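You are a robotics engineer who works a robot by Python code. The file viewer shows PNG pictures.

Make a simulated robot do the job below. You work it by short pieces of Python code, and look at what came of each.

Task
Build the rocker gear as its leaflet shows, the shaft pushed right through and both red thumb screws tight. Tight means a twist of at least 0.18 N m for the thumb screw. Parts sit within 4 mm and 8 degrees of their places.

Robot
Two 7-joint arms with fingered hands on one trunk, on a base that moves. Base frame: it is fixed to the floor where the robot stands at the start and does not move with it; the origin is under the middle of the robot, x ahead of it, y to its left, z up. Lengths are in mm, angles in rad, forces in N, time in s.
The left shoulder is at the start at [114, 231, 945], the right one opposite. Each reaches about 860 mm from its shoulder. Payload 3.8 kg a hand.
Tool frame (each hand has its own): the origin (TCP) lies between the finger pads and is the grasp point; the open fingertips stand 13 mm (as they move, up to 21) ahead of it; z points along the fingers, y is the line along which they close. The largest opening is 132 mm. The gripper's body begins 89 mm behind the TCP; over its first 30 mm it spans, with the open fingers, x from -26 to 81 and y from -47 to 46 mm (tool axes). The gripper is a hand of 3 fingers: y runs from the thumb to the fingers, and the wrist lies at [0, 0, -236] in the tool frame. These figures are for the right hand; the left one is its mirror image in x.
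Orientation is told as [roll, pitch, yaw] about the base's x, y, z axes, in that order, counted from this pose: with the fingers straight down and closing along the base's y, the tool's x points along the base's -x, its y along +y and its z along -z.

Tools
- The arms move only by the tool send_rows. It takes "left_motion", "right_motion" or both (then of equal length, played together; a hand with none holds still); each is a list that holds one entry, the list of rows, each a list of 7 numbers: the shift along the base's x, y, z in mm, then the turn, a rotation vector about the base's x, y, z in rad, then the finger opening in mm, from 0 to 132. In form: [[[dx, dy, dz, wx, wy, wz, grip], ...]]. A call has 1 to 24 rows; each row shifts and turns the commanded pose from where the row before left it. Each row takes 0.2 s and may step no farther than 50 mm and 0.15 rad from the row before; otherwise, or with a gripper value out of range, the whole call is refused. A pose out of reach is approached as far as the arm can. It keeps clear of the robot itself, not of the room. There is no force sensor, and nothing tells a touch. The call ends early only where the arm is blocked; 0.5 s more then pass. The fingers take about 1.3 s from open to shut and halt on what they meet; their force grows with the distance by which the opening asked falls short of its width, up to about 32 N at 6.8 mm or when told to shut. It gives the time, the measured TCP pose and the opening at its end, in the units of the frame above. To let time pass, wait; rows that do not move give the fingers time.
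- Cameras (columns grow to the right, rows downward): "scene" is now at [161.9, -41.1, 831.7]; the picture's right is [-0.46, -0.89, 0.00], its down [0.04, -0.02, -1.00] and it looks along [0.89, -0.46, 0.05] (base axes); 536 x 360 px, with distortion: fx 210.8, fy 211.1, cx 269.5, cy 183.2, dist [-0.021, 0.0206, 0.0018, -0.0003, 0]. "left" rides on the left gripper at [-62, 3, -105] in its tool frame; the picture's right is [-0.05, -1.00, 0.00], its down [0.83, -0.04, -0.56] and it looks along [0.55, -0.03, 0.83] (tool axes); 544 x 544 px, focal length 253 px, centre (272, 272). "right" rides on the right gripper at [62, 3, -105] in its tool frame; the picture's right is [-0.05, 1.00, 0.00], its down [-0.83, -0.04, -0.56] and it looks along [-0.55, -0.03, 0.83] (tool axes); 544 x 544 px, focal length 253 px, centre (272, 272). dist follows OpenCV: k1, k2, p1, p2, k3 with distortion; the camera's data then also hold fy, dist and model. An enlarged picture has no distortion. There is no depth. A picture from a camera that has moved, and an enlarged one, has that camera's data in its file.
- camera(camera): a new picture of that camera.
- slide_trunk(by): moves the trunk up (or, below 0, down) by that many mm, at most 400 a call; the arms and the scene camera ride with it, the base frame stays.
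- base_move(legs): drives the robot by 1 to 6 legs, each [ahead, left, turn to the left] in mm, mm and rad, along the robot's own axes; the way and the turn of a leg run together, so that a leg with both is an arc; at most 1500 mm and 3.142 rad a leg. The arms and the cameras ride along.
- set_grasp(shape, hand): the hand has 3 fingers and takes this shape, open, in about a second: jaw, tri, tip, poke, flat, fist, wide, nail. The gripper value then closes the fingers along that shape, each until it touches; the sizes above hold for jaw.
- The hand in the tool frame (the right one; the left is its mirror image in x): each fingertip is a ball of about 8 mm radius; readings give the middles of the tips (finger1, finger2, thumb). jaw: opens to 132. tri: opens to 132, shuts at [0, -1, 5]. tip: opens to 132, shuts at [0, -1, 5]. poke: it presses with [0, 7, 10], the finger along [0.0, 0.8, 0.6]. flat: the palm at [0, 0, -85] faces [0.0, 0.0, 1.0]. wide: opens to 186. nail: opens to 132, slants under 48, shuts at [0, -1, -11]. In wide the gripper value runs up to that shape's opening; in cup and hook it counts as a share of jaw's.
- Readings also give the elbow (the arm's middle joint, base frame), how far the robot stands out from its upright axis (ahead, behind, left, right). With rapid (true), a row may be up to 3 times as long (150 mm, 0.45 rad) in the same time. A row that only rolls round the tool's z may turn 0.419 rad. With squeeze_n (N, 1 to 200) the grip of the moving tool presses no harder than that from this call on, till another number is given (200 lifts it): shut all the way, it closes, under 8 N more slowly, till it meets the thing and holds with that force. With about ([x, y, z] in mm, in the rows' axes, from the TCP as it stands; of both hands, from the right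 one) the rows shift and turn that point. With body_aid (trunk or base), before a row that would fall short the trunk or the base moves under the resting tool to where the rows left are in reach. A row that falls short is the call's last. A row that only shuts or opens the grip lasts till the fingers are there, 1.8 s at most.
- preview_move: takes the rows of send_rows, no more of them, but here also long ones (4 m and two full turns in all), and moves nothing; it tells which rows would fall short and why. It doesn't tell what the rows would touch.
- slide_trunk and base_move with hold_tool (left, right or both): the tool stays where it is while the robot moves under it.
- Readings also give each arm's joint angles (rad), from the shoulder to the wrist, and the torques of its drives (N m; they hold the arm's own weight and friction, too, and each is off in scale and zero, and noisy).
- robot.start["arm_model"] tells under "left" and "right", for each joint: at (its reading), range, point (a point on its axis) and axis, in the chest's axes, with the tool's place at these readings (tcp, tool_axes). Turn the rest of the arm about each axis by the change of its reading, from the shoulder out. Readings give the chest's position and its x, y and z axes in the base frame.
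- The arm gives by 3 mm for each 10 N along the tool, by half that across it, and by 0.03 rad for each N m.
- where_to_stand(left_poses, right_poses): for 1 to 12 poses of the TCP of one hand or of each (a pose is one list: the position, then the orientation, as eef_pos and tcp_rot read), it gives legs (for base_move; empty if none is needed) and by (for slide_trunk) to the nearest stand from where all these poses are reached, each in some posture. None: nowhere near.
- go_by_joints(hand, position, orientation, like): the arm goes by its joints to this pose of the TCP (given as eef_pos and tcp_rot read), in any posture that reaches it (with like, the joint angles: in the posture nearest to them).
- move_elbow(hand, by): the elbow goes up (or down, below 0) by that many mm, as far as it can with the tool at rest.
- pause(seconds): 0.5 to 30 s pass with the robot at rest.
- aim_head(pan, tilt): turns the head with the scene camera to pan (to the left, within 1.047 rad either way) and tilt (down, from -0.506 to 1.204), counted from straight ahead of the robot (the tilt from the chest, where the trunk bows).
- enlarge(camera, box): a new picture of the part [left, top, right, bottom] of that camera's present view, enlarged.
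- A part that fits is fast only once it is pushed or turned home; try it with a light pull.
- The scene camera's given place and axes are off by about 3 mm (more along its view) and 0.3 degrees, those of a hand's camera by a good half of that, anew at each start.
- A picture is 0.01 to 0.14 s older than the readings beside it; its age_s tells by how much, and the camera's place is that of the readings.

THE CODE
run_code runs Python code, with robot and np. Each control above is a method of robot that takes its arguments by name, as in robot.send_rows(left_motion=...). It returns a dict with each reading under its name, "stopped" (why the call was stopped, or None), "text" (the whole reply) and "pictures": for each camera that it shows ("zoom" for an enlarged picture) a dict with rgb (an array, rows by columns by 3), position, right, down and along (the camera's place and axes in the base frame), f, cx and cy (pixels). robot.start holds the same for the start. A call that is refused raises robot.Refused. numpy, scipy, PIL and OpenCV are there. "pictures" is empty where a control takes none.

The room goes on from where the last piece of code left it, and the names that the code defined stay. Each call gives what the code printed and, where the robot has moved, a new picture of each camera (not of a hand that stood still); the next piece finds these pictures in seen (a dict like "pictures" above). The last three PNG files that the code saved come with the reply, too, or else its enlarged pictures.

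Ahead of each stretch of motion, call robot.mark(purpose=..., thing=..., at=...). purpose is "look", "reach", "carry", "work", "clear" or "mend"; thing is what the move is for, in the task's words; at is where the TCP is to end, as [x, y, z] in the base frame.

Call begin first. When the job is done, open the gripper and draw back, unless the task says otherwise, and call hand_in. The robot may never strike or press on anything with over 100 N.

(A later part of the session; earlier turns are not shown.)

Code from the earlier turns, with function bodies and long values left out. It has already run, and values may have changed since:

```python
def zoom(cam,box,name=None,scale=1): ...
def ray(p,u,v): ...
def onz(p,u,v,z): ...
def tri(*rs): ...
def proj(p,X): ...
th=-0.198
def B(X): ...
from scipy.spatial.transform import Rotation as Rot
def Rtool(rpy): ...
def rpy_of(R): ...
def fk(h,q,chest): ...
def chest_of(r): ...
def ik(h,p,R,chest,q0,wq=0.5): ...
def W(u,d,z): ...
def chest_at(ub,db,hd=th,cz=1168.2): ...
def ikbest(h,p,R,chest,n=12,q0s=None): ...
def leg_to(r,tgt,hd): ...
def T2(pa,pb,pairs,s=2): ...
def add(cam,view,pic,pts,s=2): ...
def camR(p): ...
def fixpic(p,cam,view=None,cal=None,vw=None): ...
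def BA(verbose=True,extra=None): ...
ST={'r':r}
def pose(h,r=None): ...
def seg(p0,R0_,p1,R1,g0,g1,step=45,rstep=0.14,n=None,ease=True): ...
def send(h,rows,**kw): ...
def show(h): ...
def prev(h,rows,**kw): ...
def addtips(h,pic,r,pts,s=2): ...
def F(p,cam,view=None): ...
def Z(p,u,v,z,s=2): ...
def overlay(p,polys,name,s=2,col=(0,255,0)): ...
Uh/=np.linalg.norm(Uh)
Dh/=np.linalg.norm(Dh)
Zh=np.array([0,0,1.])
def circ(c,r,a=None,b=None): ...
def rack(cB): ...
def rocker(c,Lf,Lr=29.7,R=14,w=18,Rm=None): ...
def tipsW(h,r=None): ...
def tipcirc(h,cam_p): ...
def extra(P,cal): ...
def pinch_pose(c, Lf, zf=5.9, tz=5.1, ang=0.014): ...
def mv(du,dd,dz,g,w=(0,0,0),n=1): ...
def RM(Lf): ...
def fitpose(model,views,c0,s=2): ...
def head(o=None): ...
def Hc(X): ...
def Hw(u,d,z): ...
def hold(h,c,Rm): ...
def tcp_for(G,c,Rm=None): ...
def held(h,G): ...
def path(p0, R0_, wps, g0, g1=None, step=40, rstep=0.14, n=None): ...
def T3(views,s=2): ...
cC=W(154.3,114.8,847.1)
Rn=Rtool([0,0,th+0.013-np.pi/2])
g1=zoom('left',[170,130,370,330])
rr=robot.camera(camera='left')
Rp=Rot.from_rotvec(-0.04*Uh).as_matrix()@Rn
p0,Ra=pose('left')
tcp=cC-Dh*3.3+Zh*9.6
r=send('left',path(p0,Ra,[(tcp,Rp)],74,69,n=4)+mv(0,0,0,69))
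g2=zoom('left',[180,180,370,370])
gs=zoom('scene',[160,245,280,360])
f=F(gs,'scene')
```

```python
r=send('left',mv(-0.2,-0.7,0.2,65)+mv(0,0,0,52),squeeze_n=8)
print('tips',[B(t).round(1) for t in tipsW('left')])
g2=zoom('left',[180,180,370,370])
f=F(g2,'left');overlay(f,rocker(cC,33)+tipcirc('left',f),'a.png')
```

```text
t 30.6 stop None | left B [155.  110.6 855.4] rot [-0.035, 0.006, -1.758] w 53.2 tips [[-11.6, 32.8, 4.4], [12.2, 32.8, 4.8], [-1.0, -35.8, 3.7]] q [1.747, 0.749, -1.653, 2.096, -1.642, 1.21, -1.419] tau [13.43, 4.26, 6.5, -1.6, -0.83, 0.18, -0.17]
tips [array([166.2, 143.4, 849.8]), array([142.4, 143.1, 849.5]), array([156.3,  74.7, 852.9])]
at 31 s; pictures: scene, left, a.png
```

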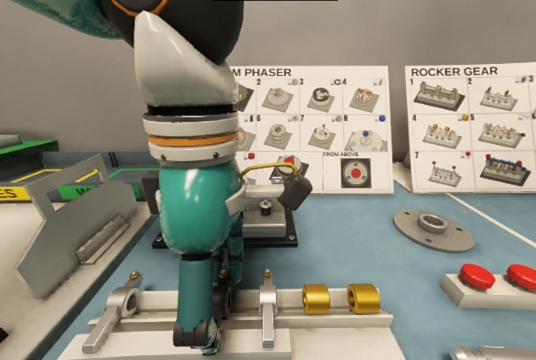

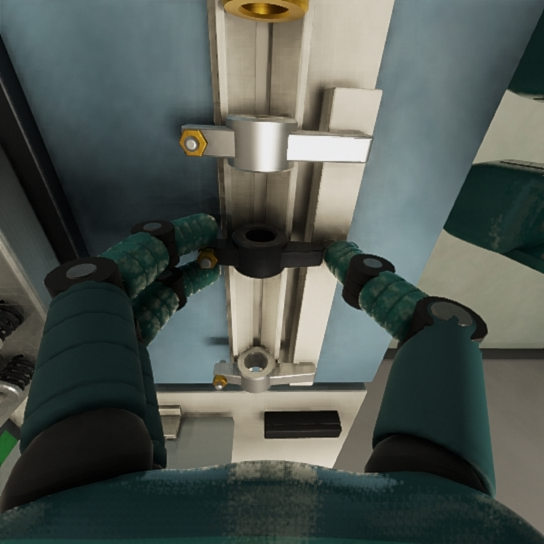

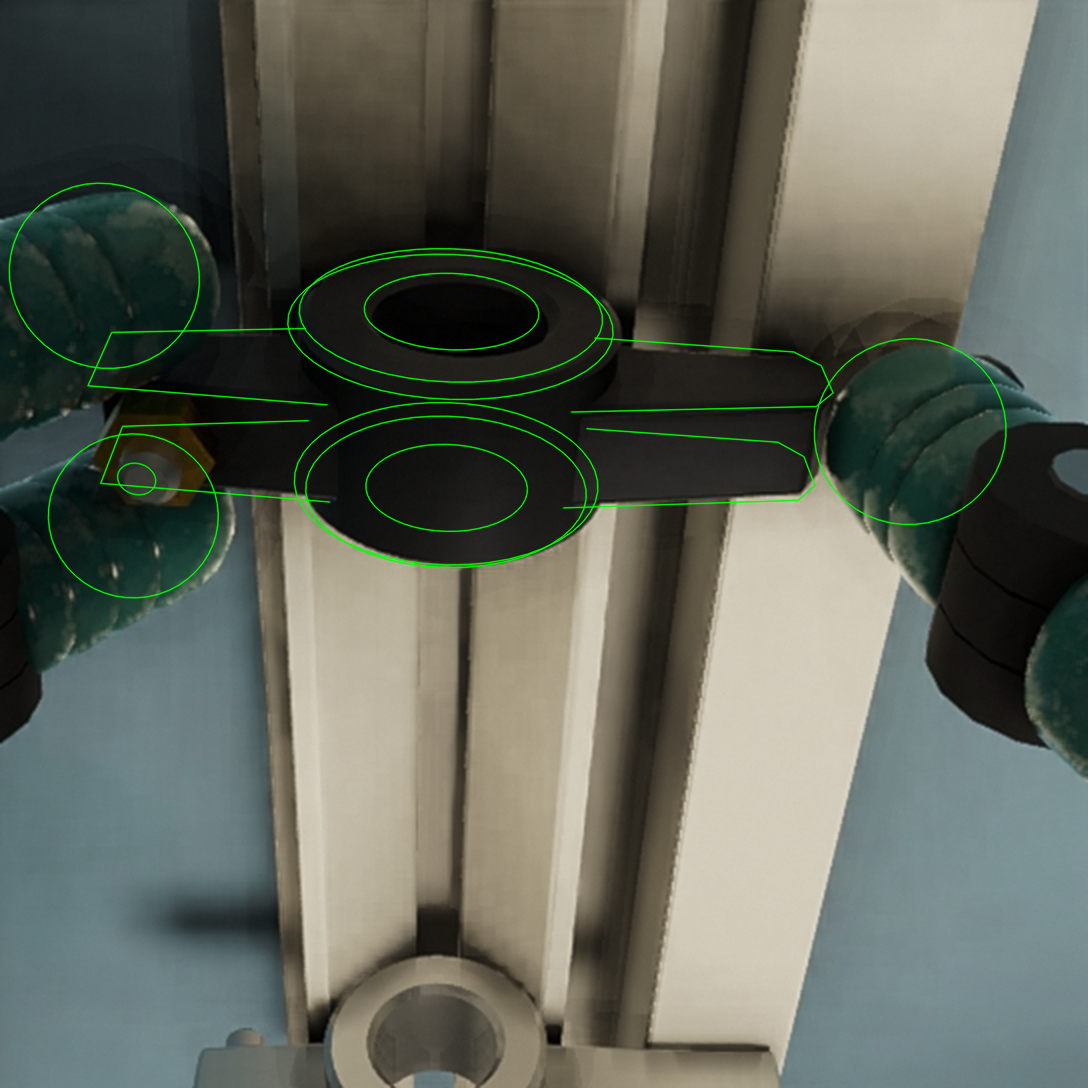

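```python
r=send('left',mv(-0.3,-2,0.7,49)+mv(-0.2,-2,0.4,46)+mv(0,0,0,30),squeeze_n=10)
print('tips',[B(t).round(1) for t in tipsW('left')])
g2=zoom('left',[180,180,370,370])
f=F(g2,'left');overlay(f,rocker(cC,33)+tipcirc('left',f),'a.png')
robot.mark(purpose='carry',thing='second dark rocker',at=[float(v) for v in Hw(-53,-10,9)])
r=send('left',mv(0,0,5,30)+mv(0,0,7,30))
print('tips',[B(t).round(1) for t in tipsW('left')])
g3=zoom('left',[180,180,370,370],'b.png',2)
```

```text
t 31.8 stop None | left B [154.1 106.5 858.8] rot [-0.035, 0.004, -1.758] w 42.6 tips [[-12.3, 28.2, 5.1], [11.8, 29.2, 5.3], [-0.1, -28.0, 3.9]] q [1.751, 0.754, -1.651, 2.11, -1.642, 1.211, -1.408] tau [13.24, 4.06, 6.0, -0.96, -0.31, 0.07, -0.17]
tips [array([166. , 134.6, 852.7]), array([141.9, 135.4, 852.5]), array([154.5,  78.4, 855.9])]
t 32.7 stop None | left B [155.1 107.4 868.8] rot [-0.033, 0.004, -1.758] w 33.0 tips [[-12.3, 23.7, 4.0], [12.4, 24.1, 4.4], [0.4, -21.2, 1.2]] q [1.768, 0.766, -1.634, 2.124, -1.62, 1.225, -1.408] tau [13.3, 3.6, 6.64, -0.24, -0.09, 0.08, -0.09]
tips [array([167.1, 131.1, 864. ]), array([142.4, 131.2, 863.7]), array([154.9,  86.2, 868.3])]
at 33 s; pictures: scene, left, a.png, b.png
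```

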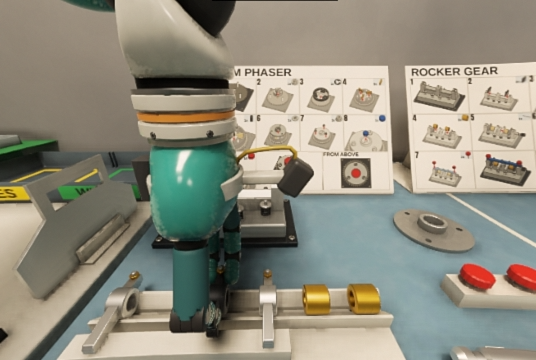

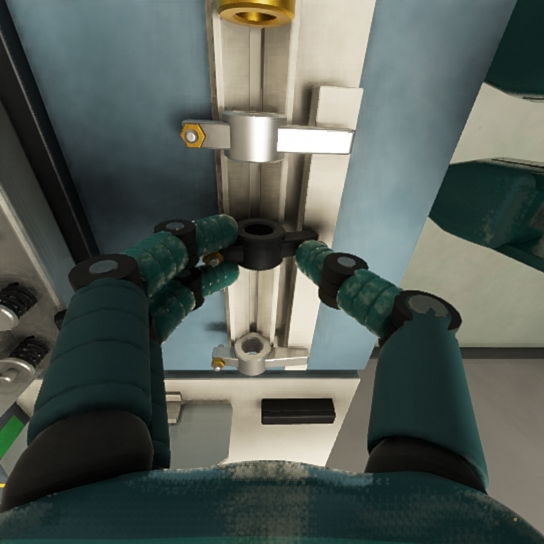

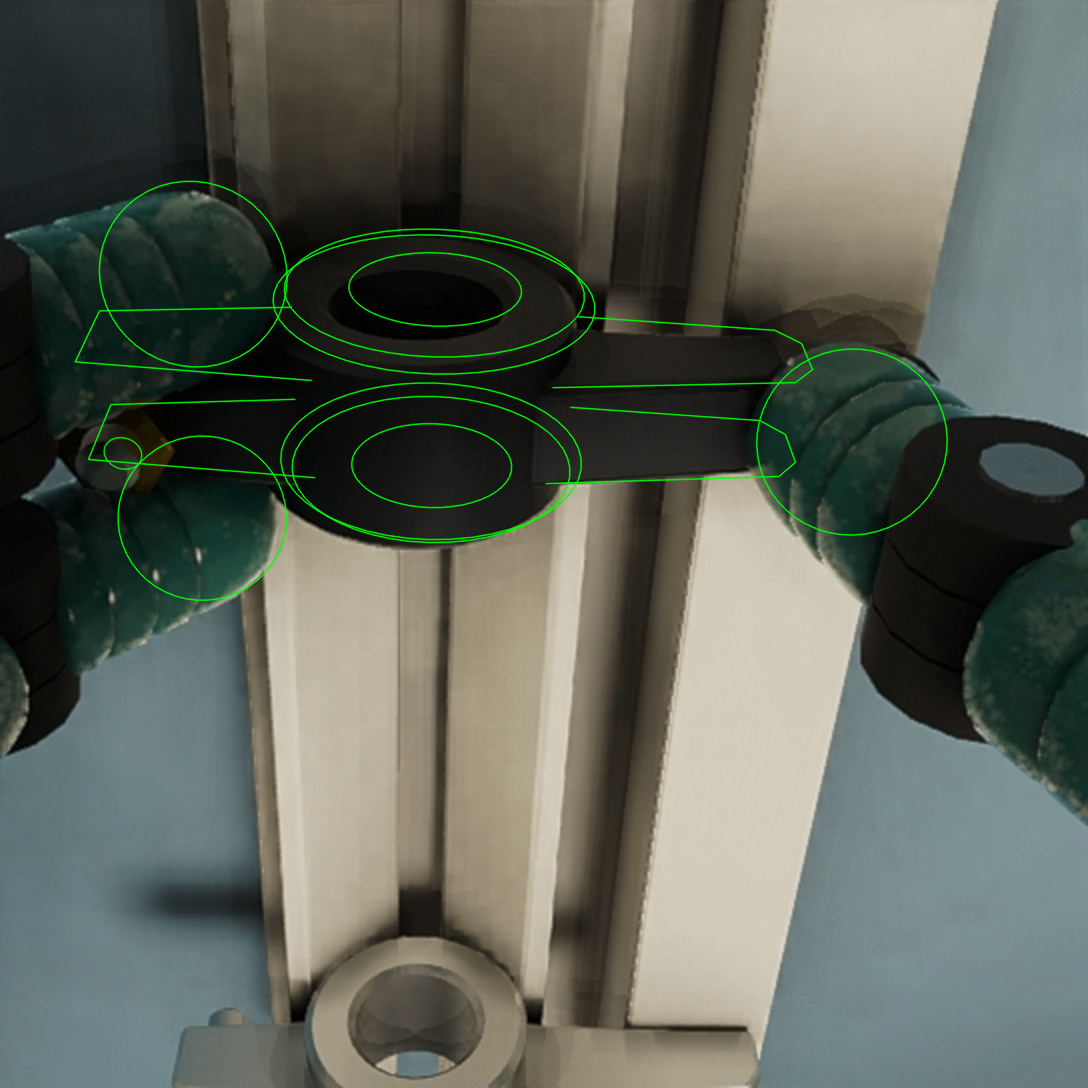

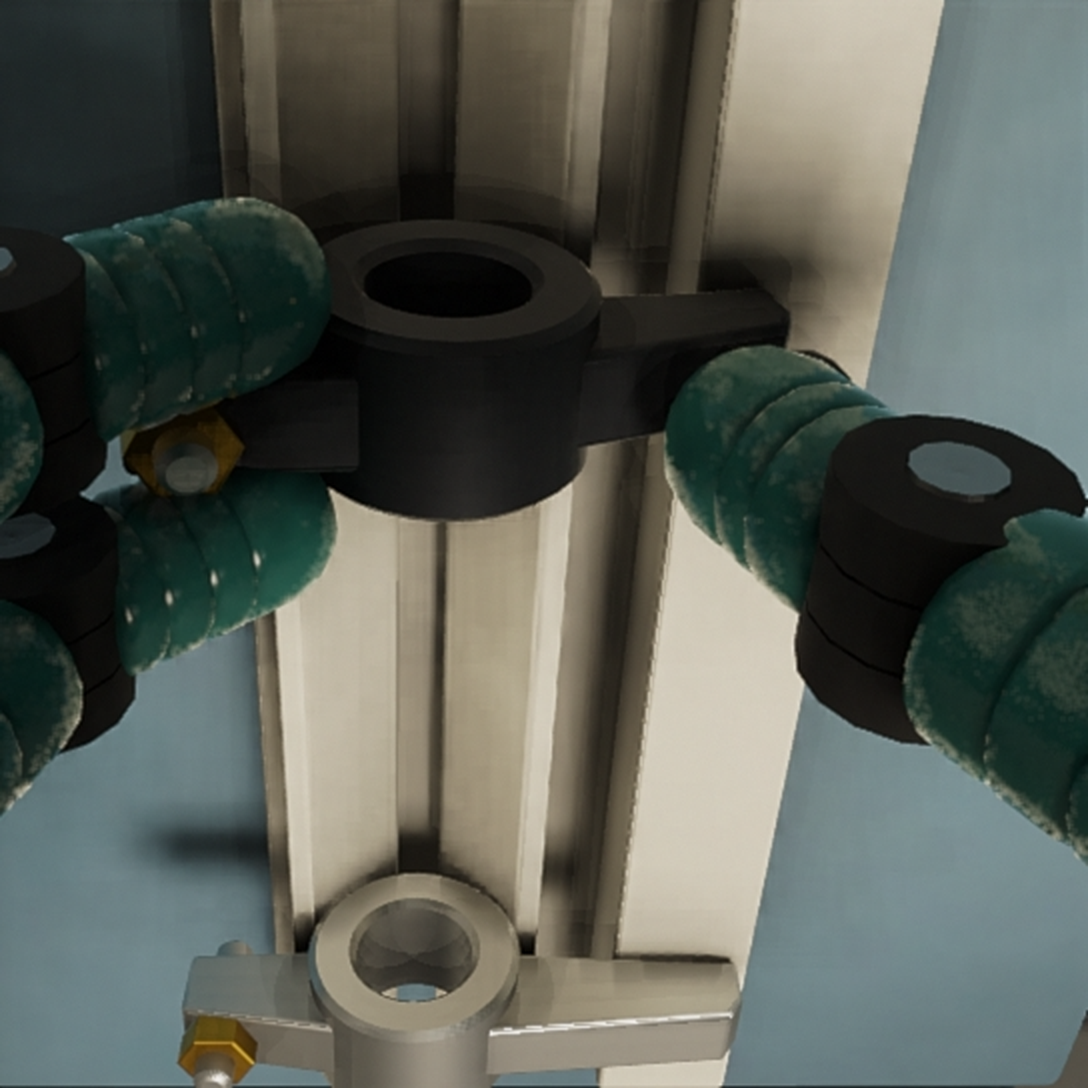

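```python
vl=(F(g3,'left'),{'nut':(190,473),'rR':(582,366),'rL':(580,444),'bR':(357,381),'bL':(357,469),'fR':(445,272)})
c,Rm=fitpose(RM(33),[vl],cC+Zh*8)
overlay(vl[0],rocker(c,33,Rm=Rm.T),'a.png')
e3=zoom('right',[415,105,505,195]);overlay(F(e3,'right','r0'),rocker(c,33,Rm=Rm.T),'b.png')
e2=zoom('scene',[170,255,280,360]);overlay(F(e2,'scene'),rocker(c,33,Rm=Rm.T),'c.png')
```

```text
fit [153.67 112.55 854.87] rot(u,d,z) deg [14.4 -1.4  0.1] rms 0.2
at 33 s; pictures: a.png, b.png, c.png
```

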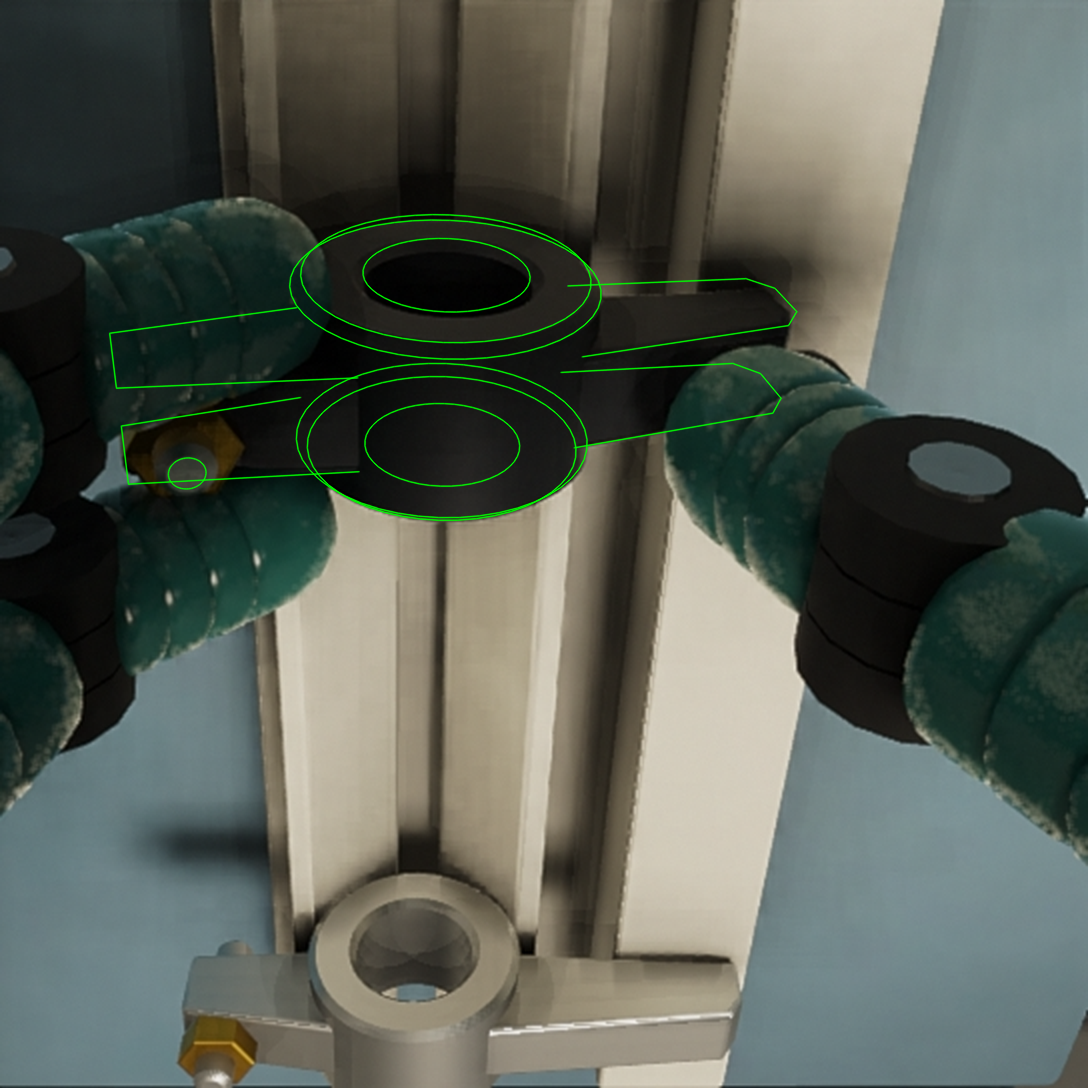

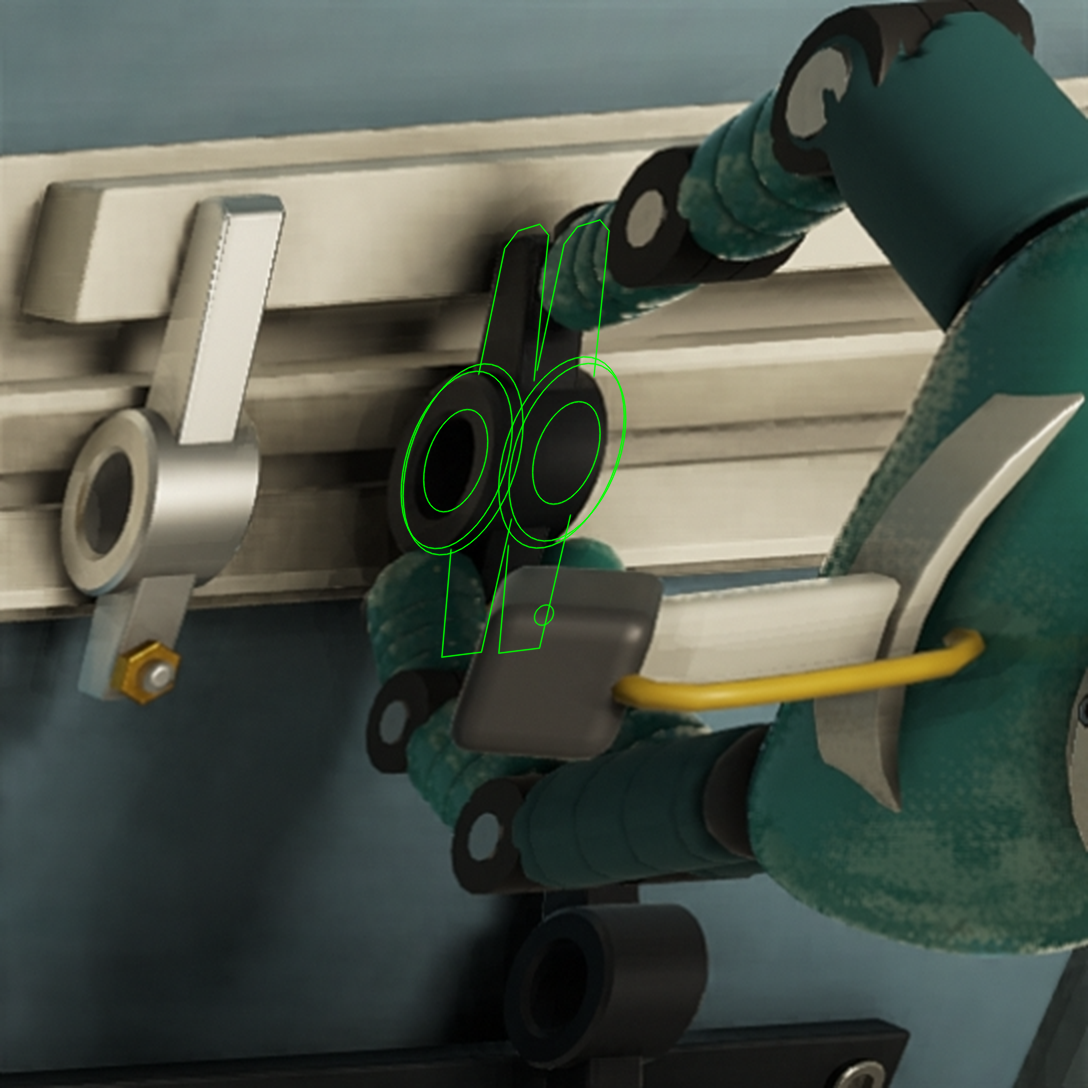

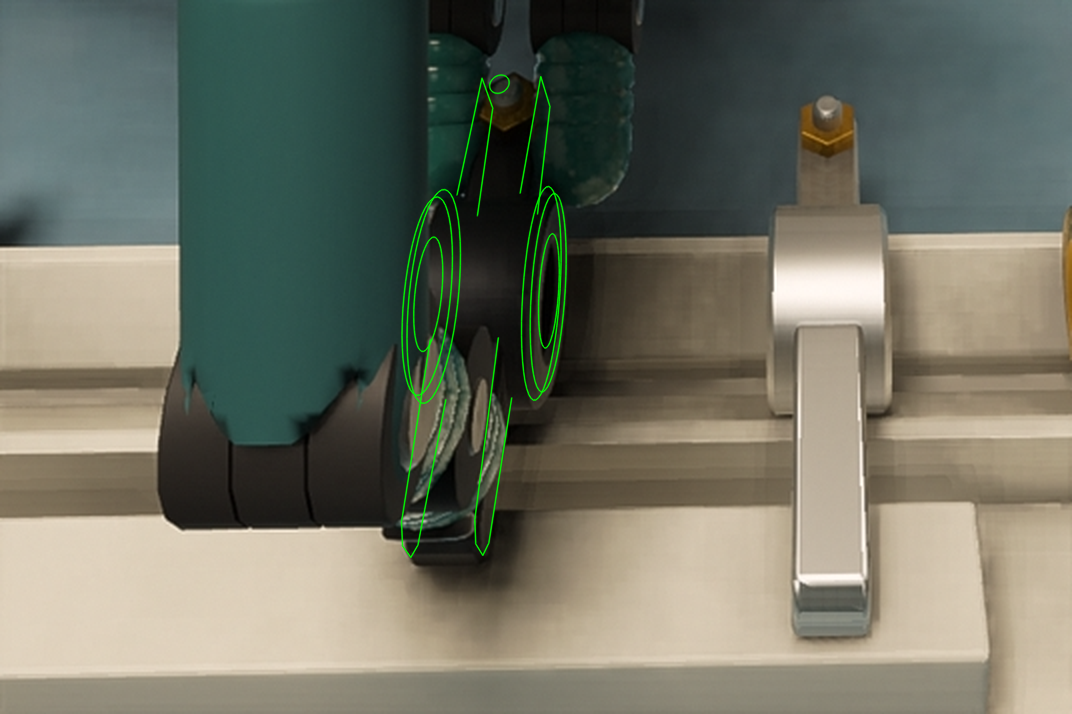

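```python
robot.mark(purpose='mend',thing='second dark rocker',at=[float(v) for v in cC-Dh*3+Zh*10])
r=send('left',mv(-0.3,0.5,-3.5,38)+mv(-0.2,0.5,-4,45)+mv(0,1,-2.5,52)+mv(0,1,-0.5,59)+mv(0,1,0,66)+mv(0,0.5,0,72)+mv(0,0,0,72))
print('tips',[B(t).round(1) for t in tipsW('left')])
g2=zoom('left',[180,180,370,370])
f=F(g2,'left');overlay(f,rocker(cC,33)+tipcirc('left',f),'a.png')
```

```text
t 35.4 stop None | left B [153.6 112.4 859.1] rot [-0.031, 0.004, -1.758] w 80.1 tips [[-12.1, 48.2, 4.7], [12.1, 46.5, 5.6], [0.7, -44.7, 3.9]] q [1.744, 0.752, -1.653, 2.089, -1.637, 1.208, -1.431] tau [12.81, 3.46, 6.11, 0.67, 0.26, 0.02, -0.13]
tips [array([165.1, 160.6, 852.9]), array([141. , 158.6, 852.1]), array([153.4,  67.6, 856.6])]
at 35 s; pictures: scene, left, a.png
```

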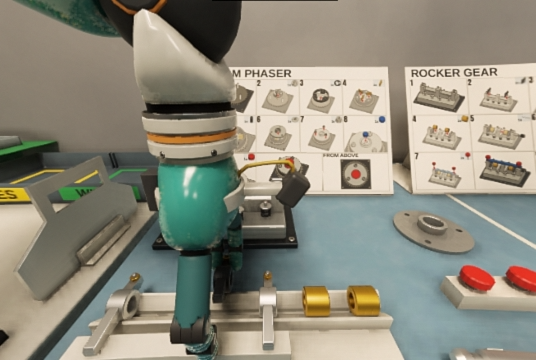

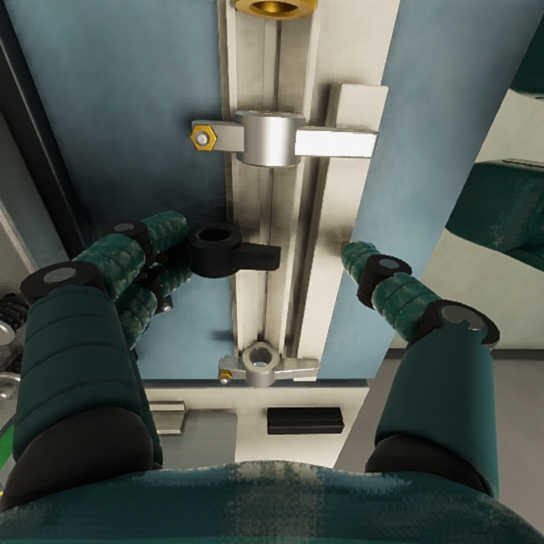

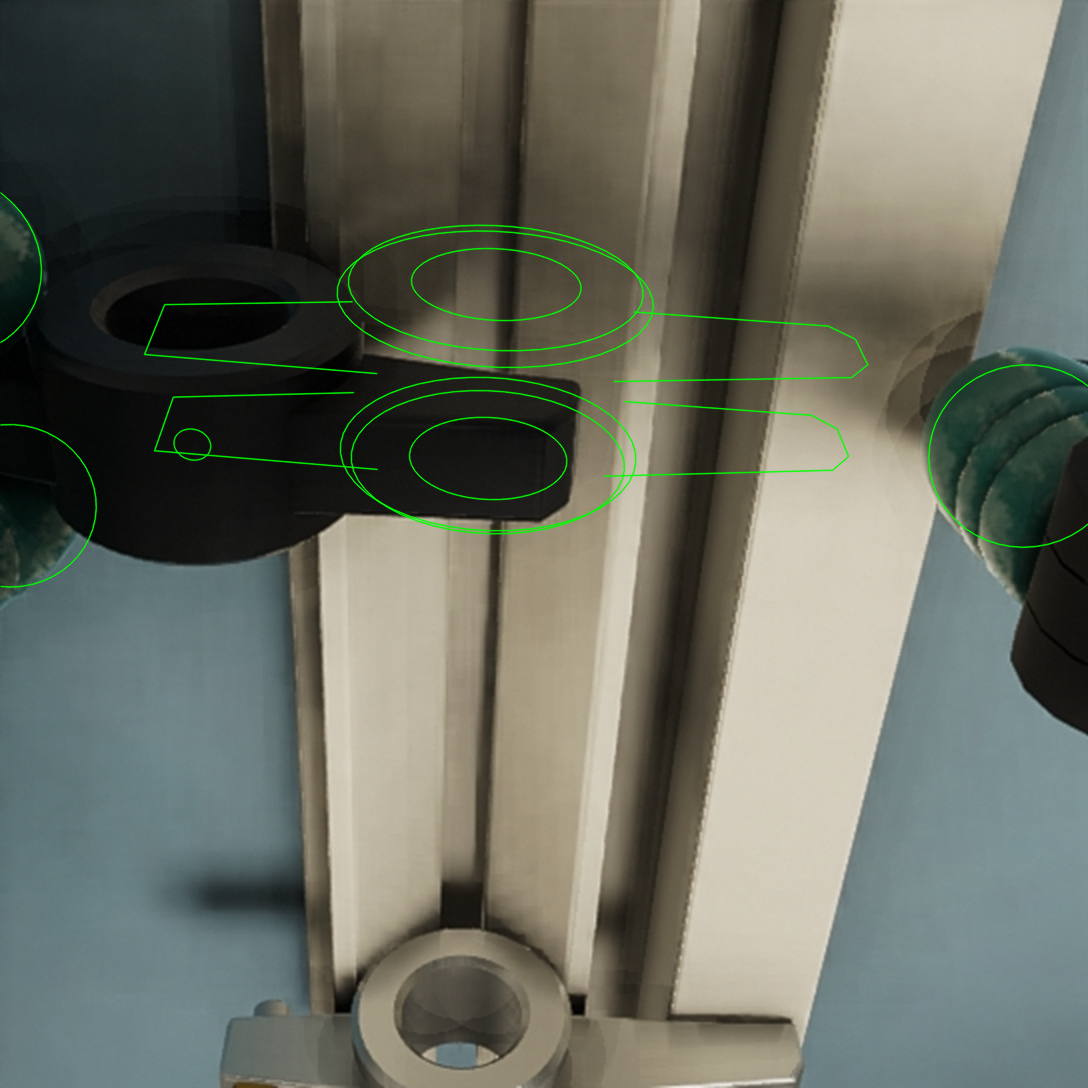

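```python
g2=zoom('left',[130,190,300,360],'a.png',2)
e3=zoom('right',[415,115,505,205],'b.png',2)
e2=zoom('scene',[180,235,280,335],'c.png',2)
```

```text
at 36 s; pictures: a.png, b.png, c.png
```

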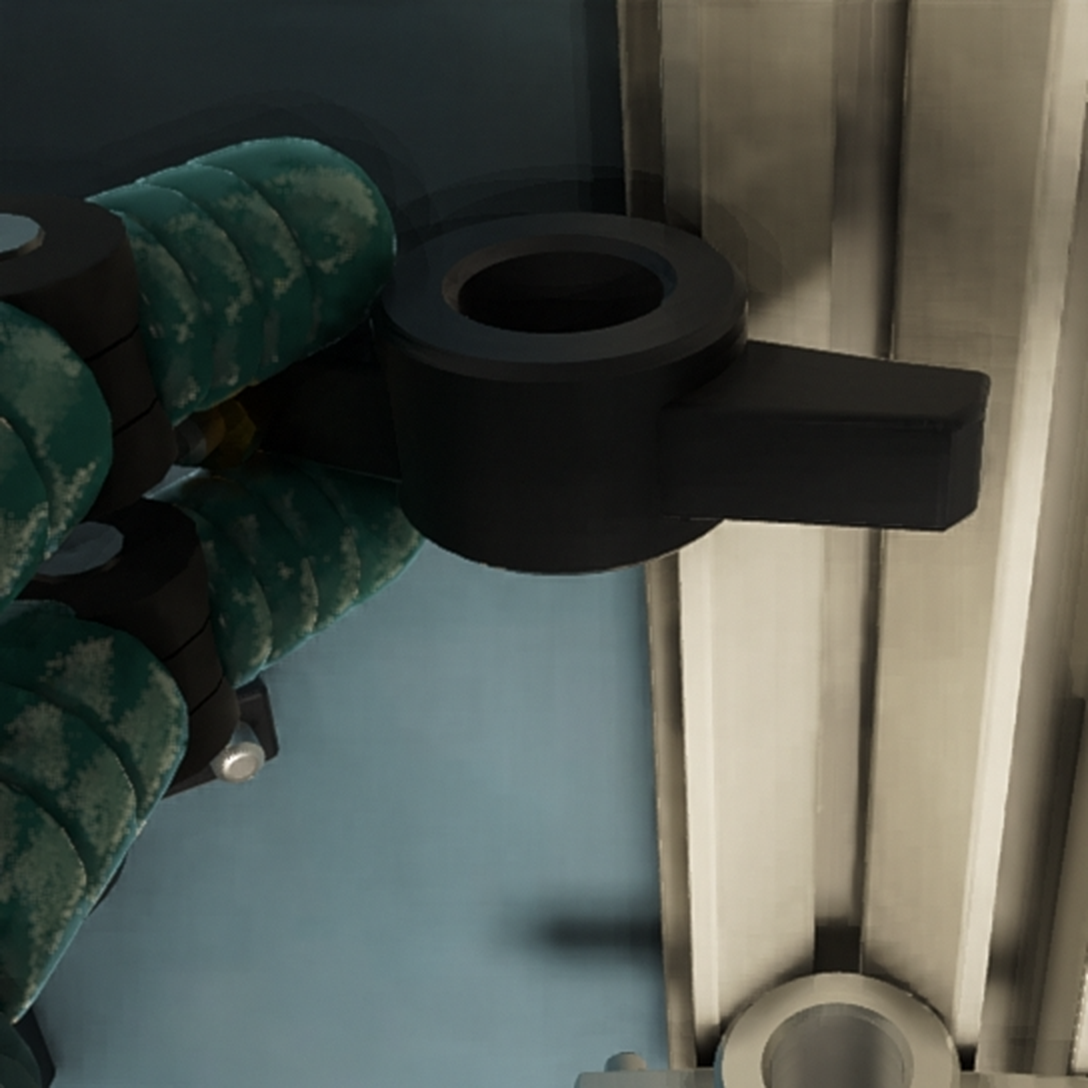

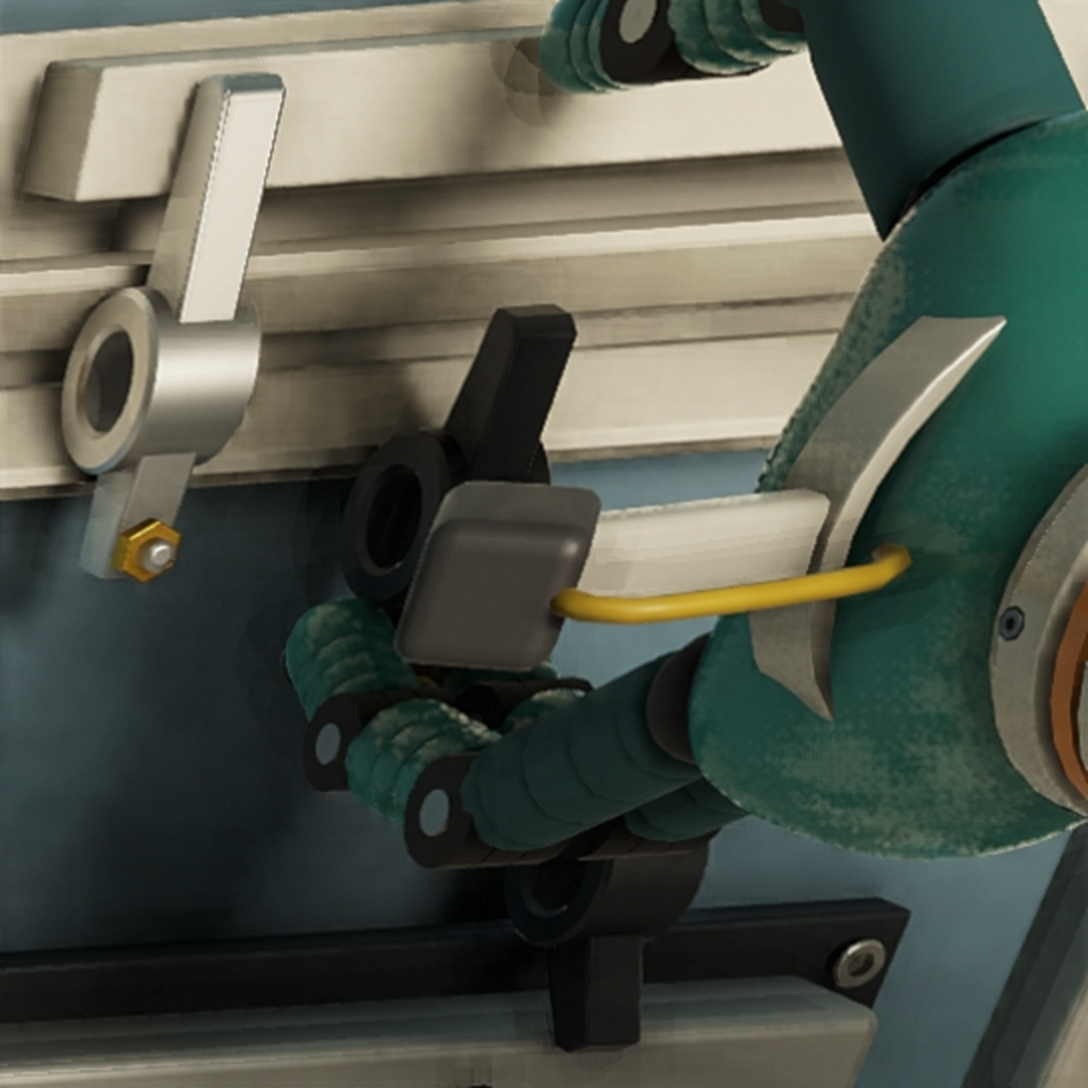

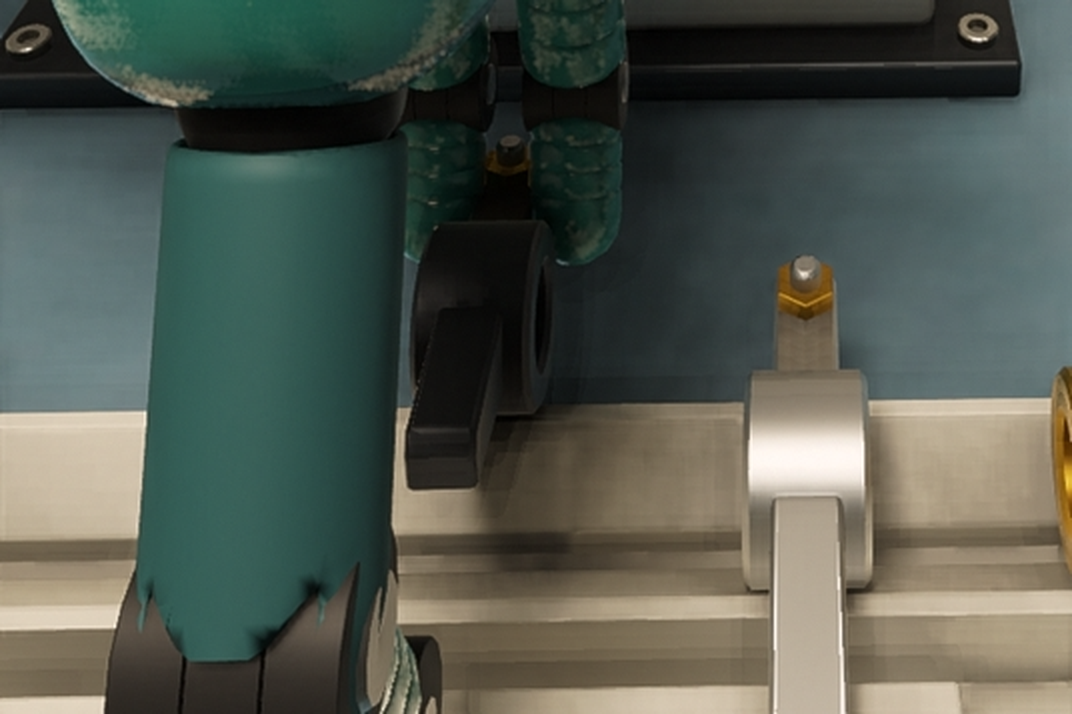

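```python
vl=(F(g2,'left'),{'rR':(663,409),'rL':(662,519),'tR':(950,425),'tL':(945,530),'fR':(560,284)})
vs=(F(e2,'scene'),{'nut':(510,143),'rL':(442,308),'rR':(502,310),'tL':(409,429),'tR':(475,430)})
vr=(F(e3,'right','r0'),{'tR':(516,320),'tL':(569,317),'fR':(390,517)})
c,Rm=fitpose(RM(33),[vl,vs],cC+Dh*25+Zh*4)
overlay(vl[0],rocker(c,33,Rm=Rm.T)+tipcirc('left',vl[0]),'a.png');overlay(vs[0],rocker(c,33,Rm=Rm.T)+tipcirc('left',vs[0]),'b.png')
print([Rm.T@(t-c) for t in tipsW('left')])
```

```text
fit [152.92 138.53 853.37] rot(u,d,z) deg [-9.5  3.6  0.5] rms 0.15
[array([12.58, 21.49,  3.86]), array([-11.54,  20.29,   1.35]), array([ -0.89, -70.49,  -8.52])]
at 36 s; pictures: a.png, b.png
```

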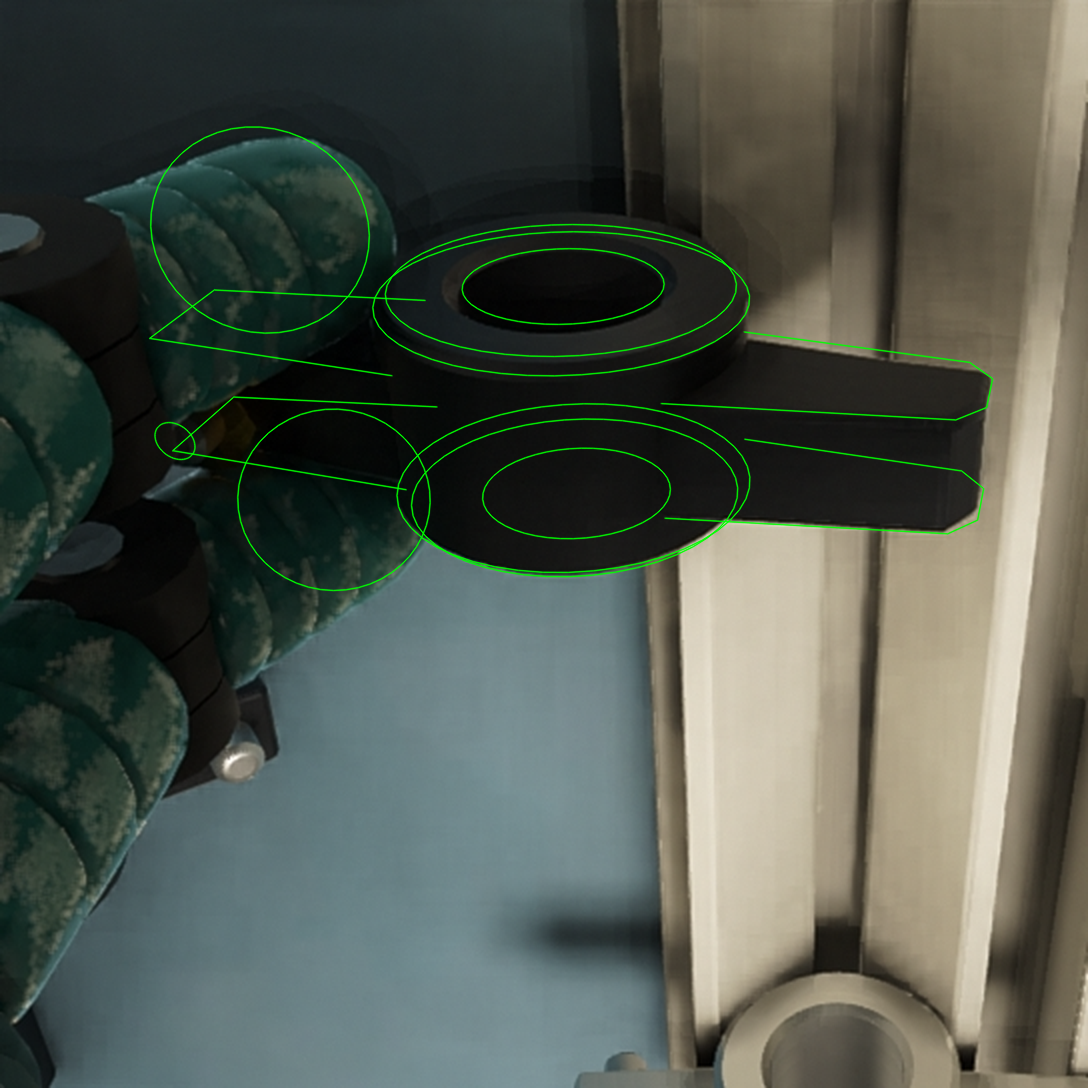

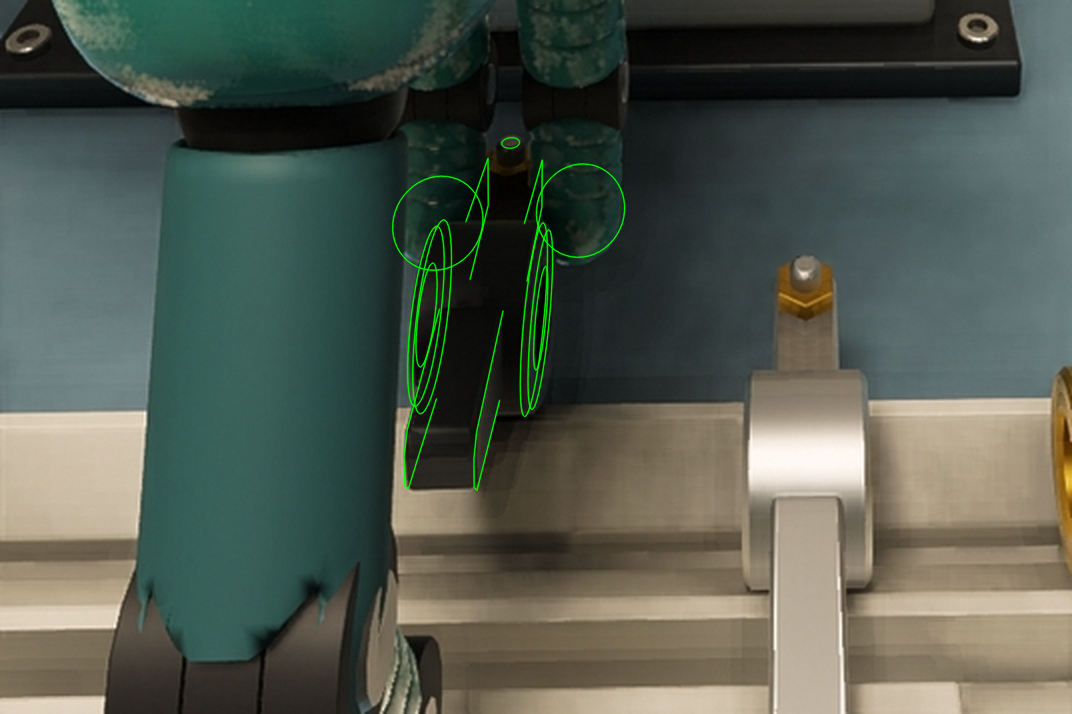

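```python
r=send('left',mv(0,3.5,0,65)+mv(0,3.5,0,59)+mv(0,3,0,54)+mv(0,0,0,54))
print('tips',[B(t).round(1) for t in tipsW('left')])
g2=zoom('left',[170,180,360,370],'a.png',2)
e3=zoom('right',[415,115,505,205],'b.png',2)
```

```text
t 37.0 stop None | left B [153.9 122.8 860.1] rot [-0.039, 0.003, -1.757] w 53.5 tips [[-11.6, 35.8, 6.1], [11.6, 35.9, 6.7], [-0.7, -37.2, 4.1]] q [1.742, 0.754, -1.648, 2.054, -1.616, 1.21, -1.471] tau [11.9, 3.48, 6.08, 0.04, 0.36, -0.01, -0.23]
tips [array([165. , 158.4, 852.6]), array([141.8, 158.2, 852. ]), array([155. ,  85.4, 857.5])]
at 37 s; pictures: scene, left, a.png, b.png
```

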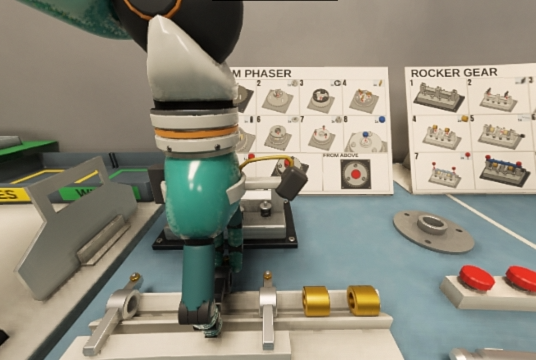

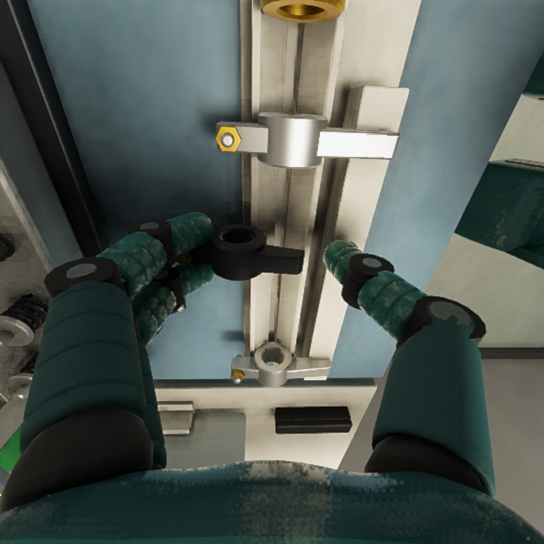

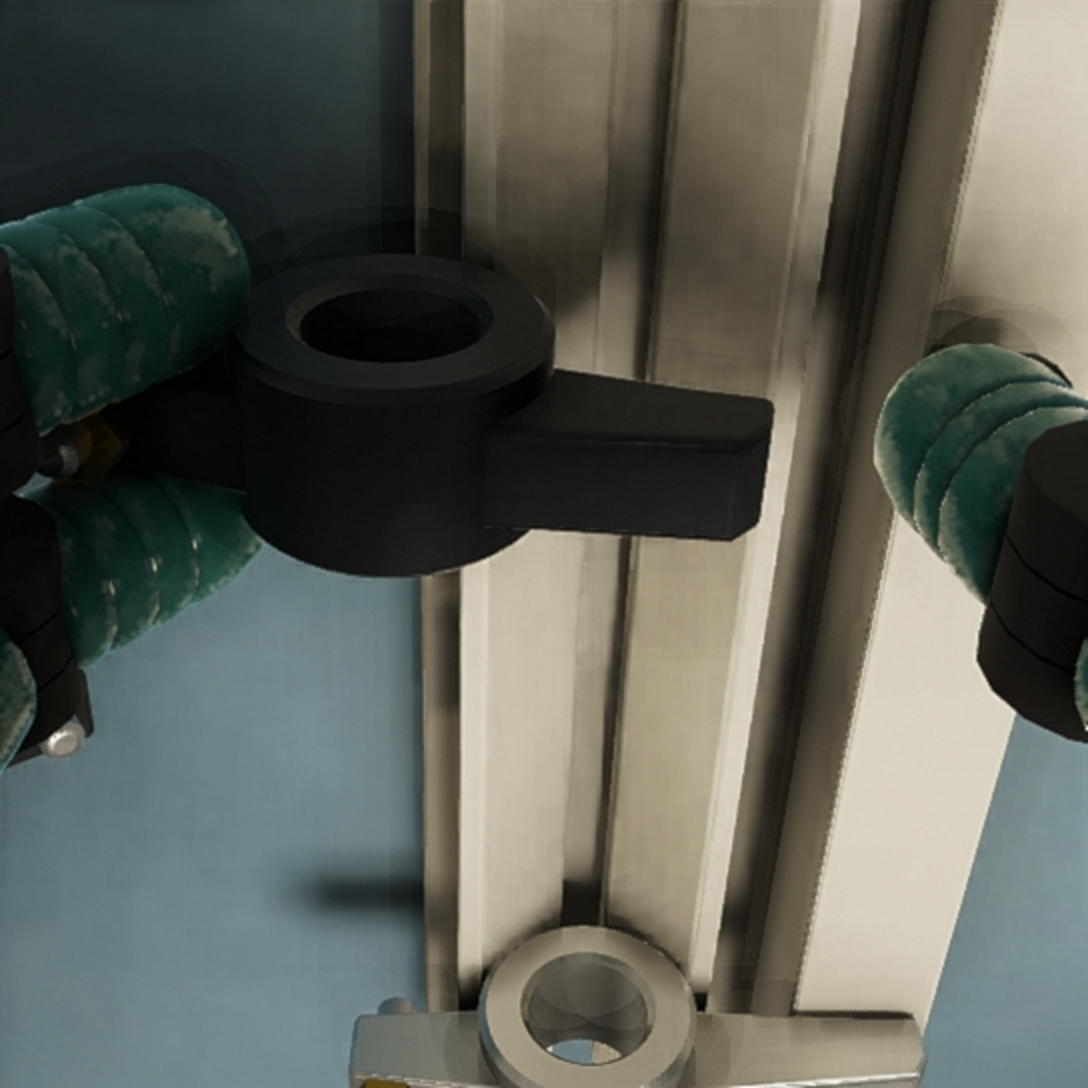

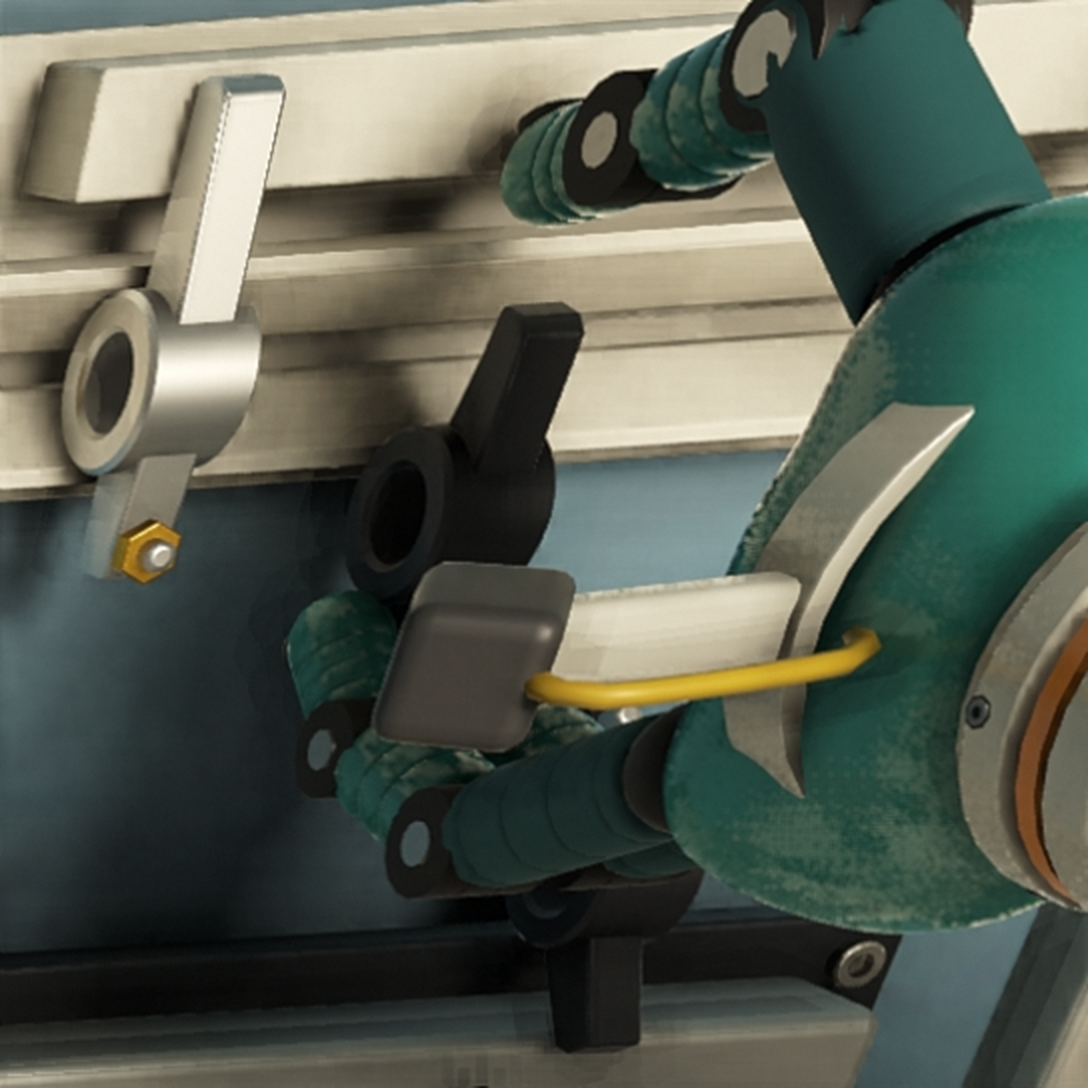

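```python
vl=(F(g2,'left'),{'rR':(487,433),'rL':(485,528),'tR':(735,447),'tL':(732,541),'fR':(388,315)})
e2=zoom('scene',[180,235,280,335])
c,Rm=fitpose(RM(33),[vl],cC+Dh*25+Zh*4)
overlay(vl[0],rocker(c,33,Rm=Rm.T)+tipcirc('left',vl[0]),'a.png');overlay(F(e2,'scene'),rocker(c,33,Rm=Rm.T),'b.png')
print([Rm.T@(t-c) for t in tipsW('left')])
```

```text
fit [153.72 137.55 853.94] rot(u,d,z) deg [-8.6  1.8 -0.8] rms 0.23
[array([11.25, 20.84,  2.14]), array([-11.92,  20.74,   0.86]), array([  1.37, -52.05,  -4.32])]
at 37 s; pictures: a.png, b.png
```

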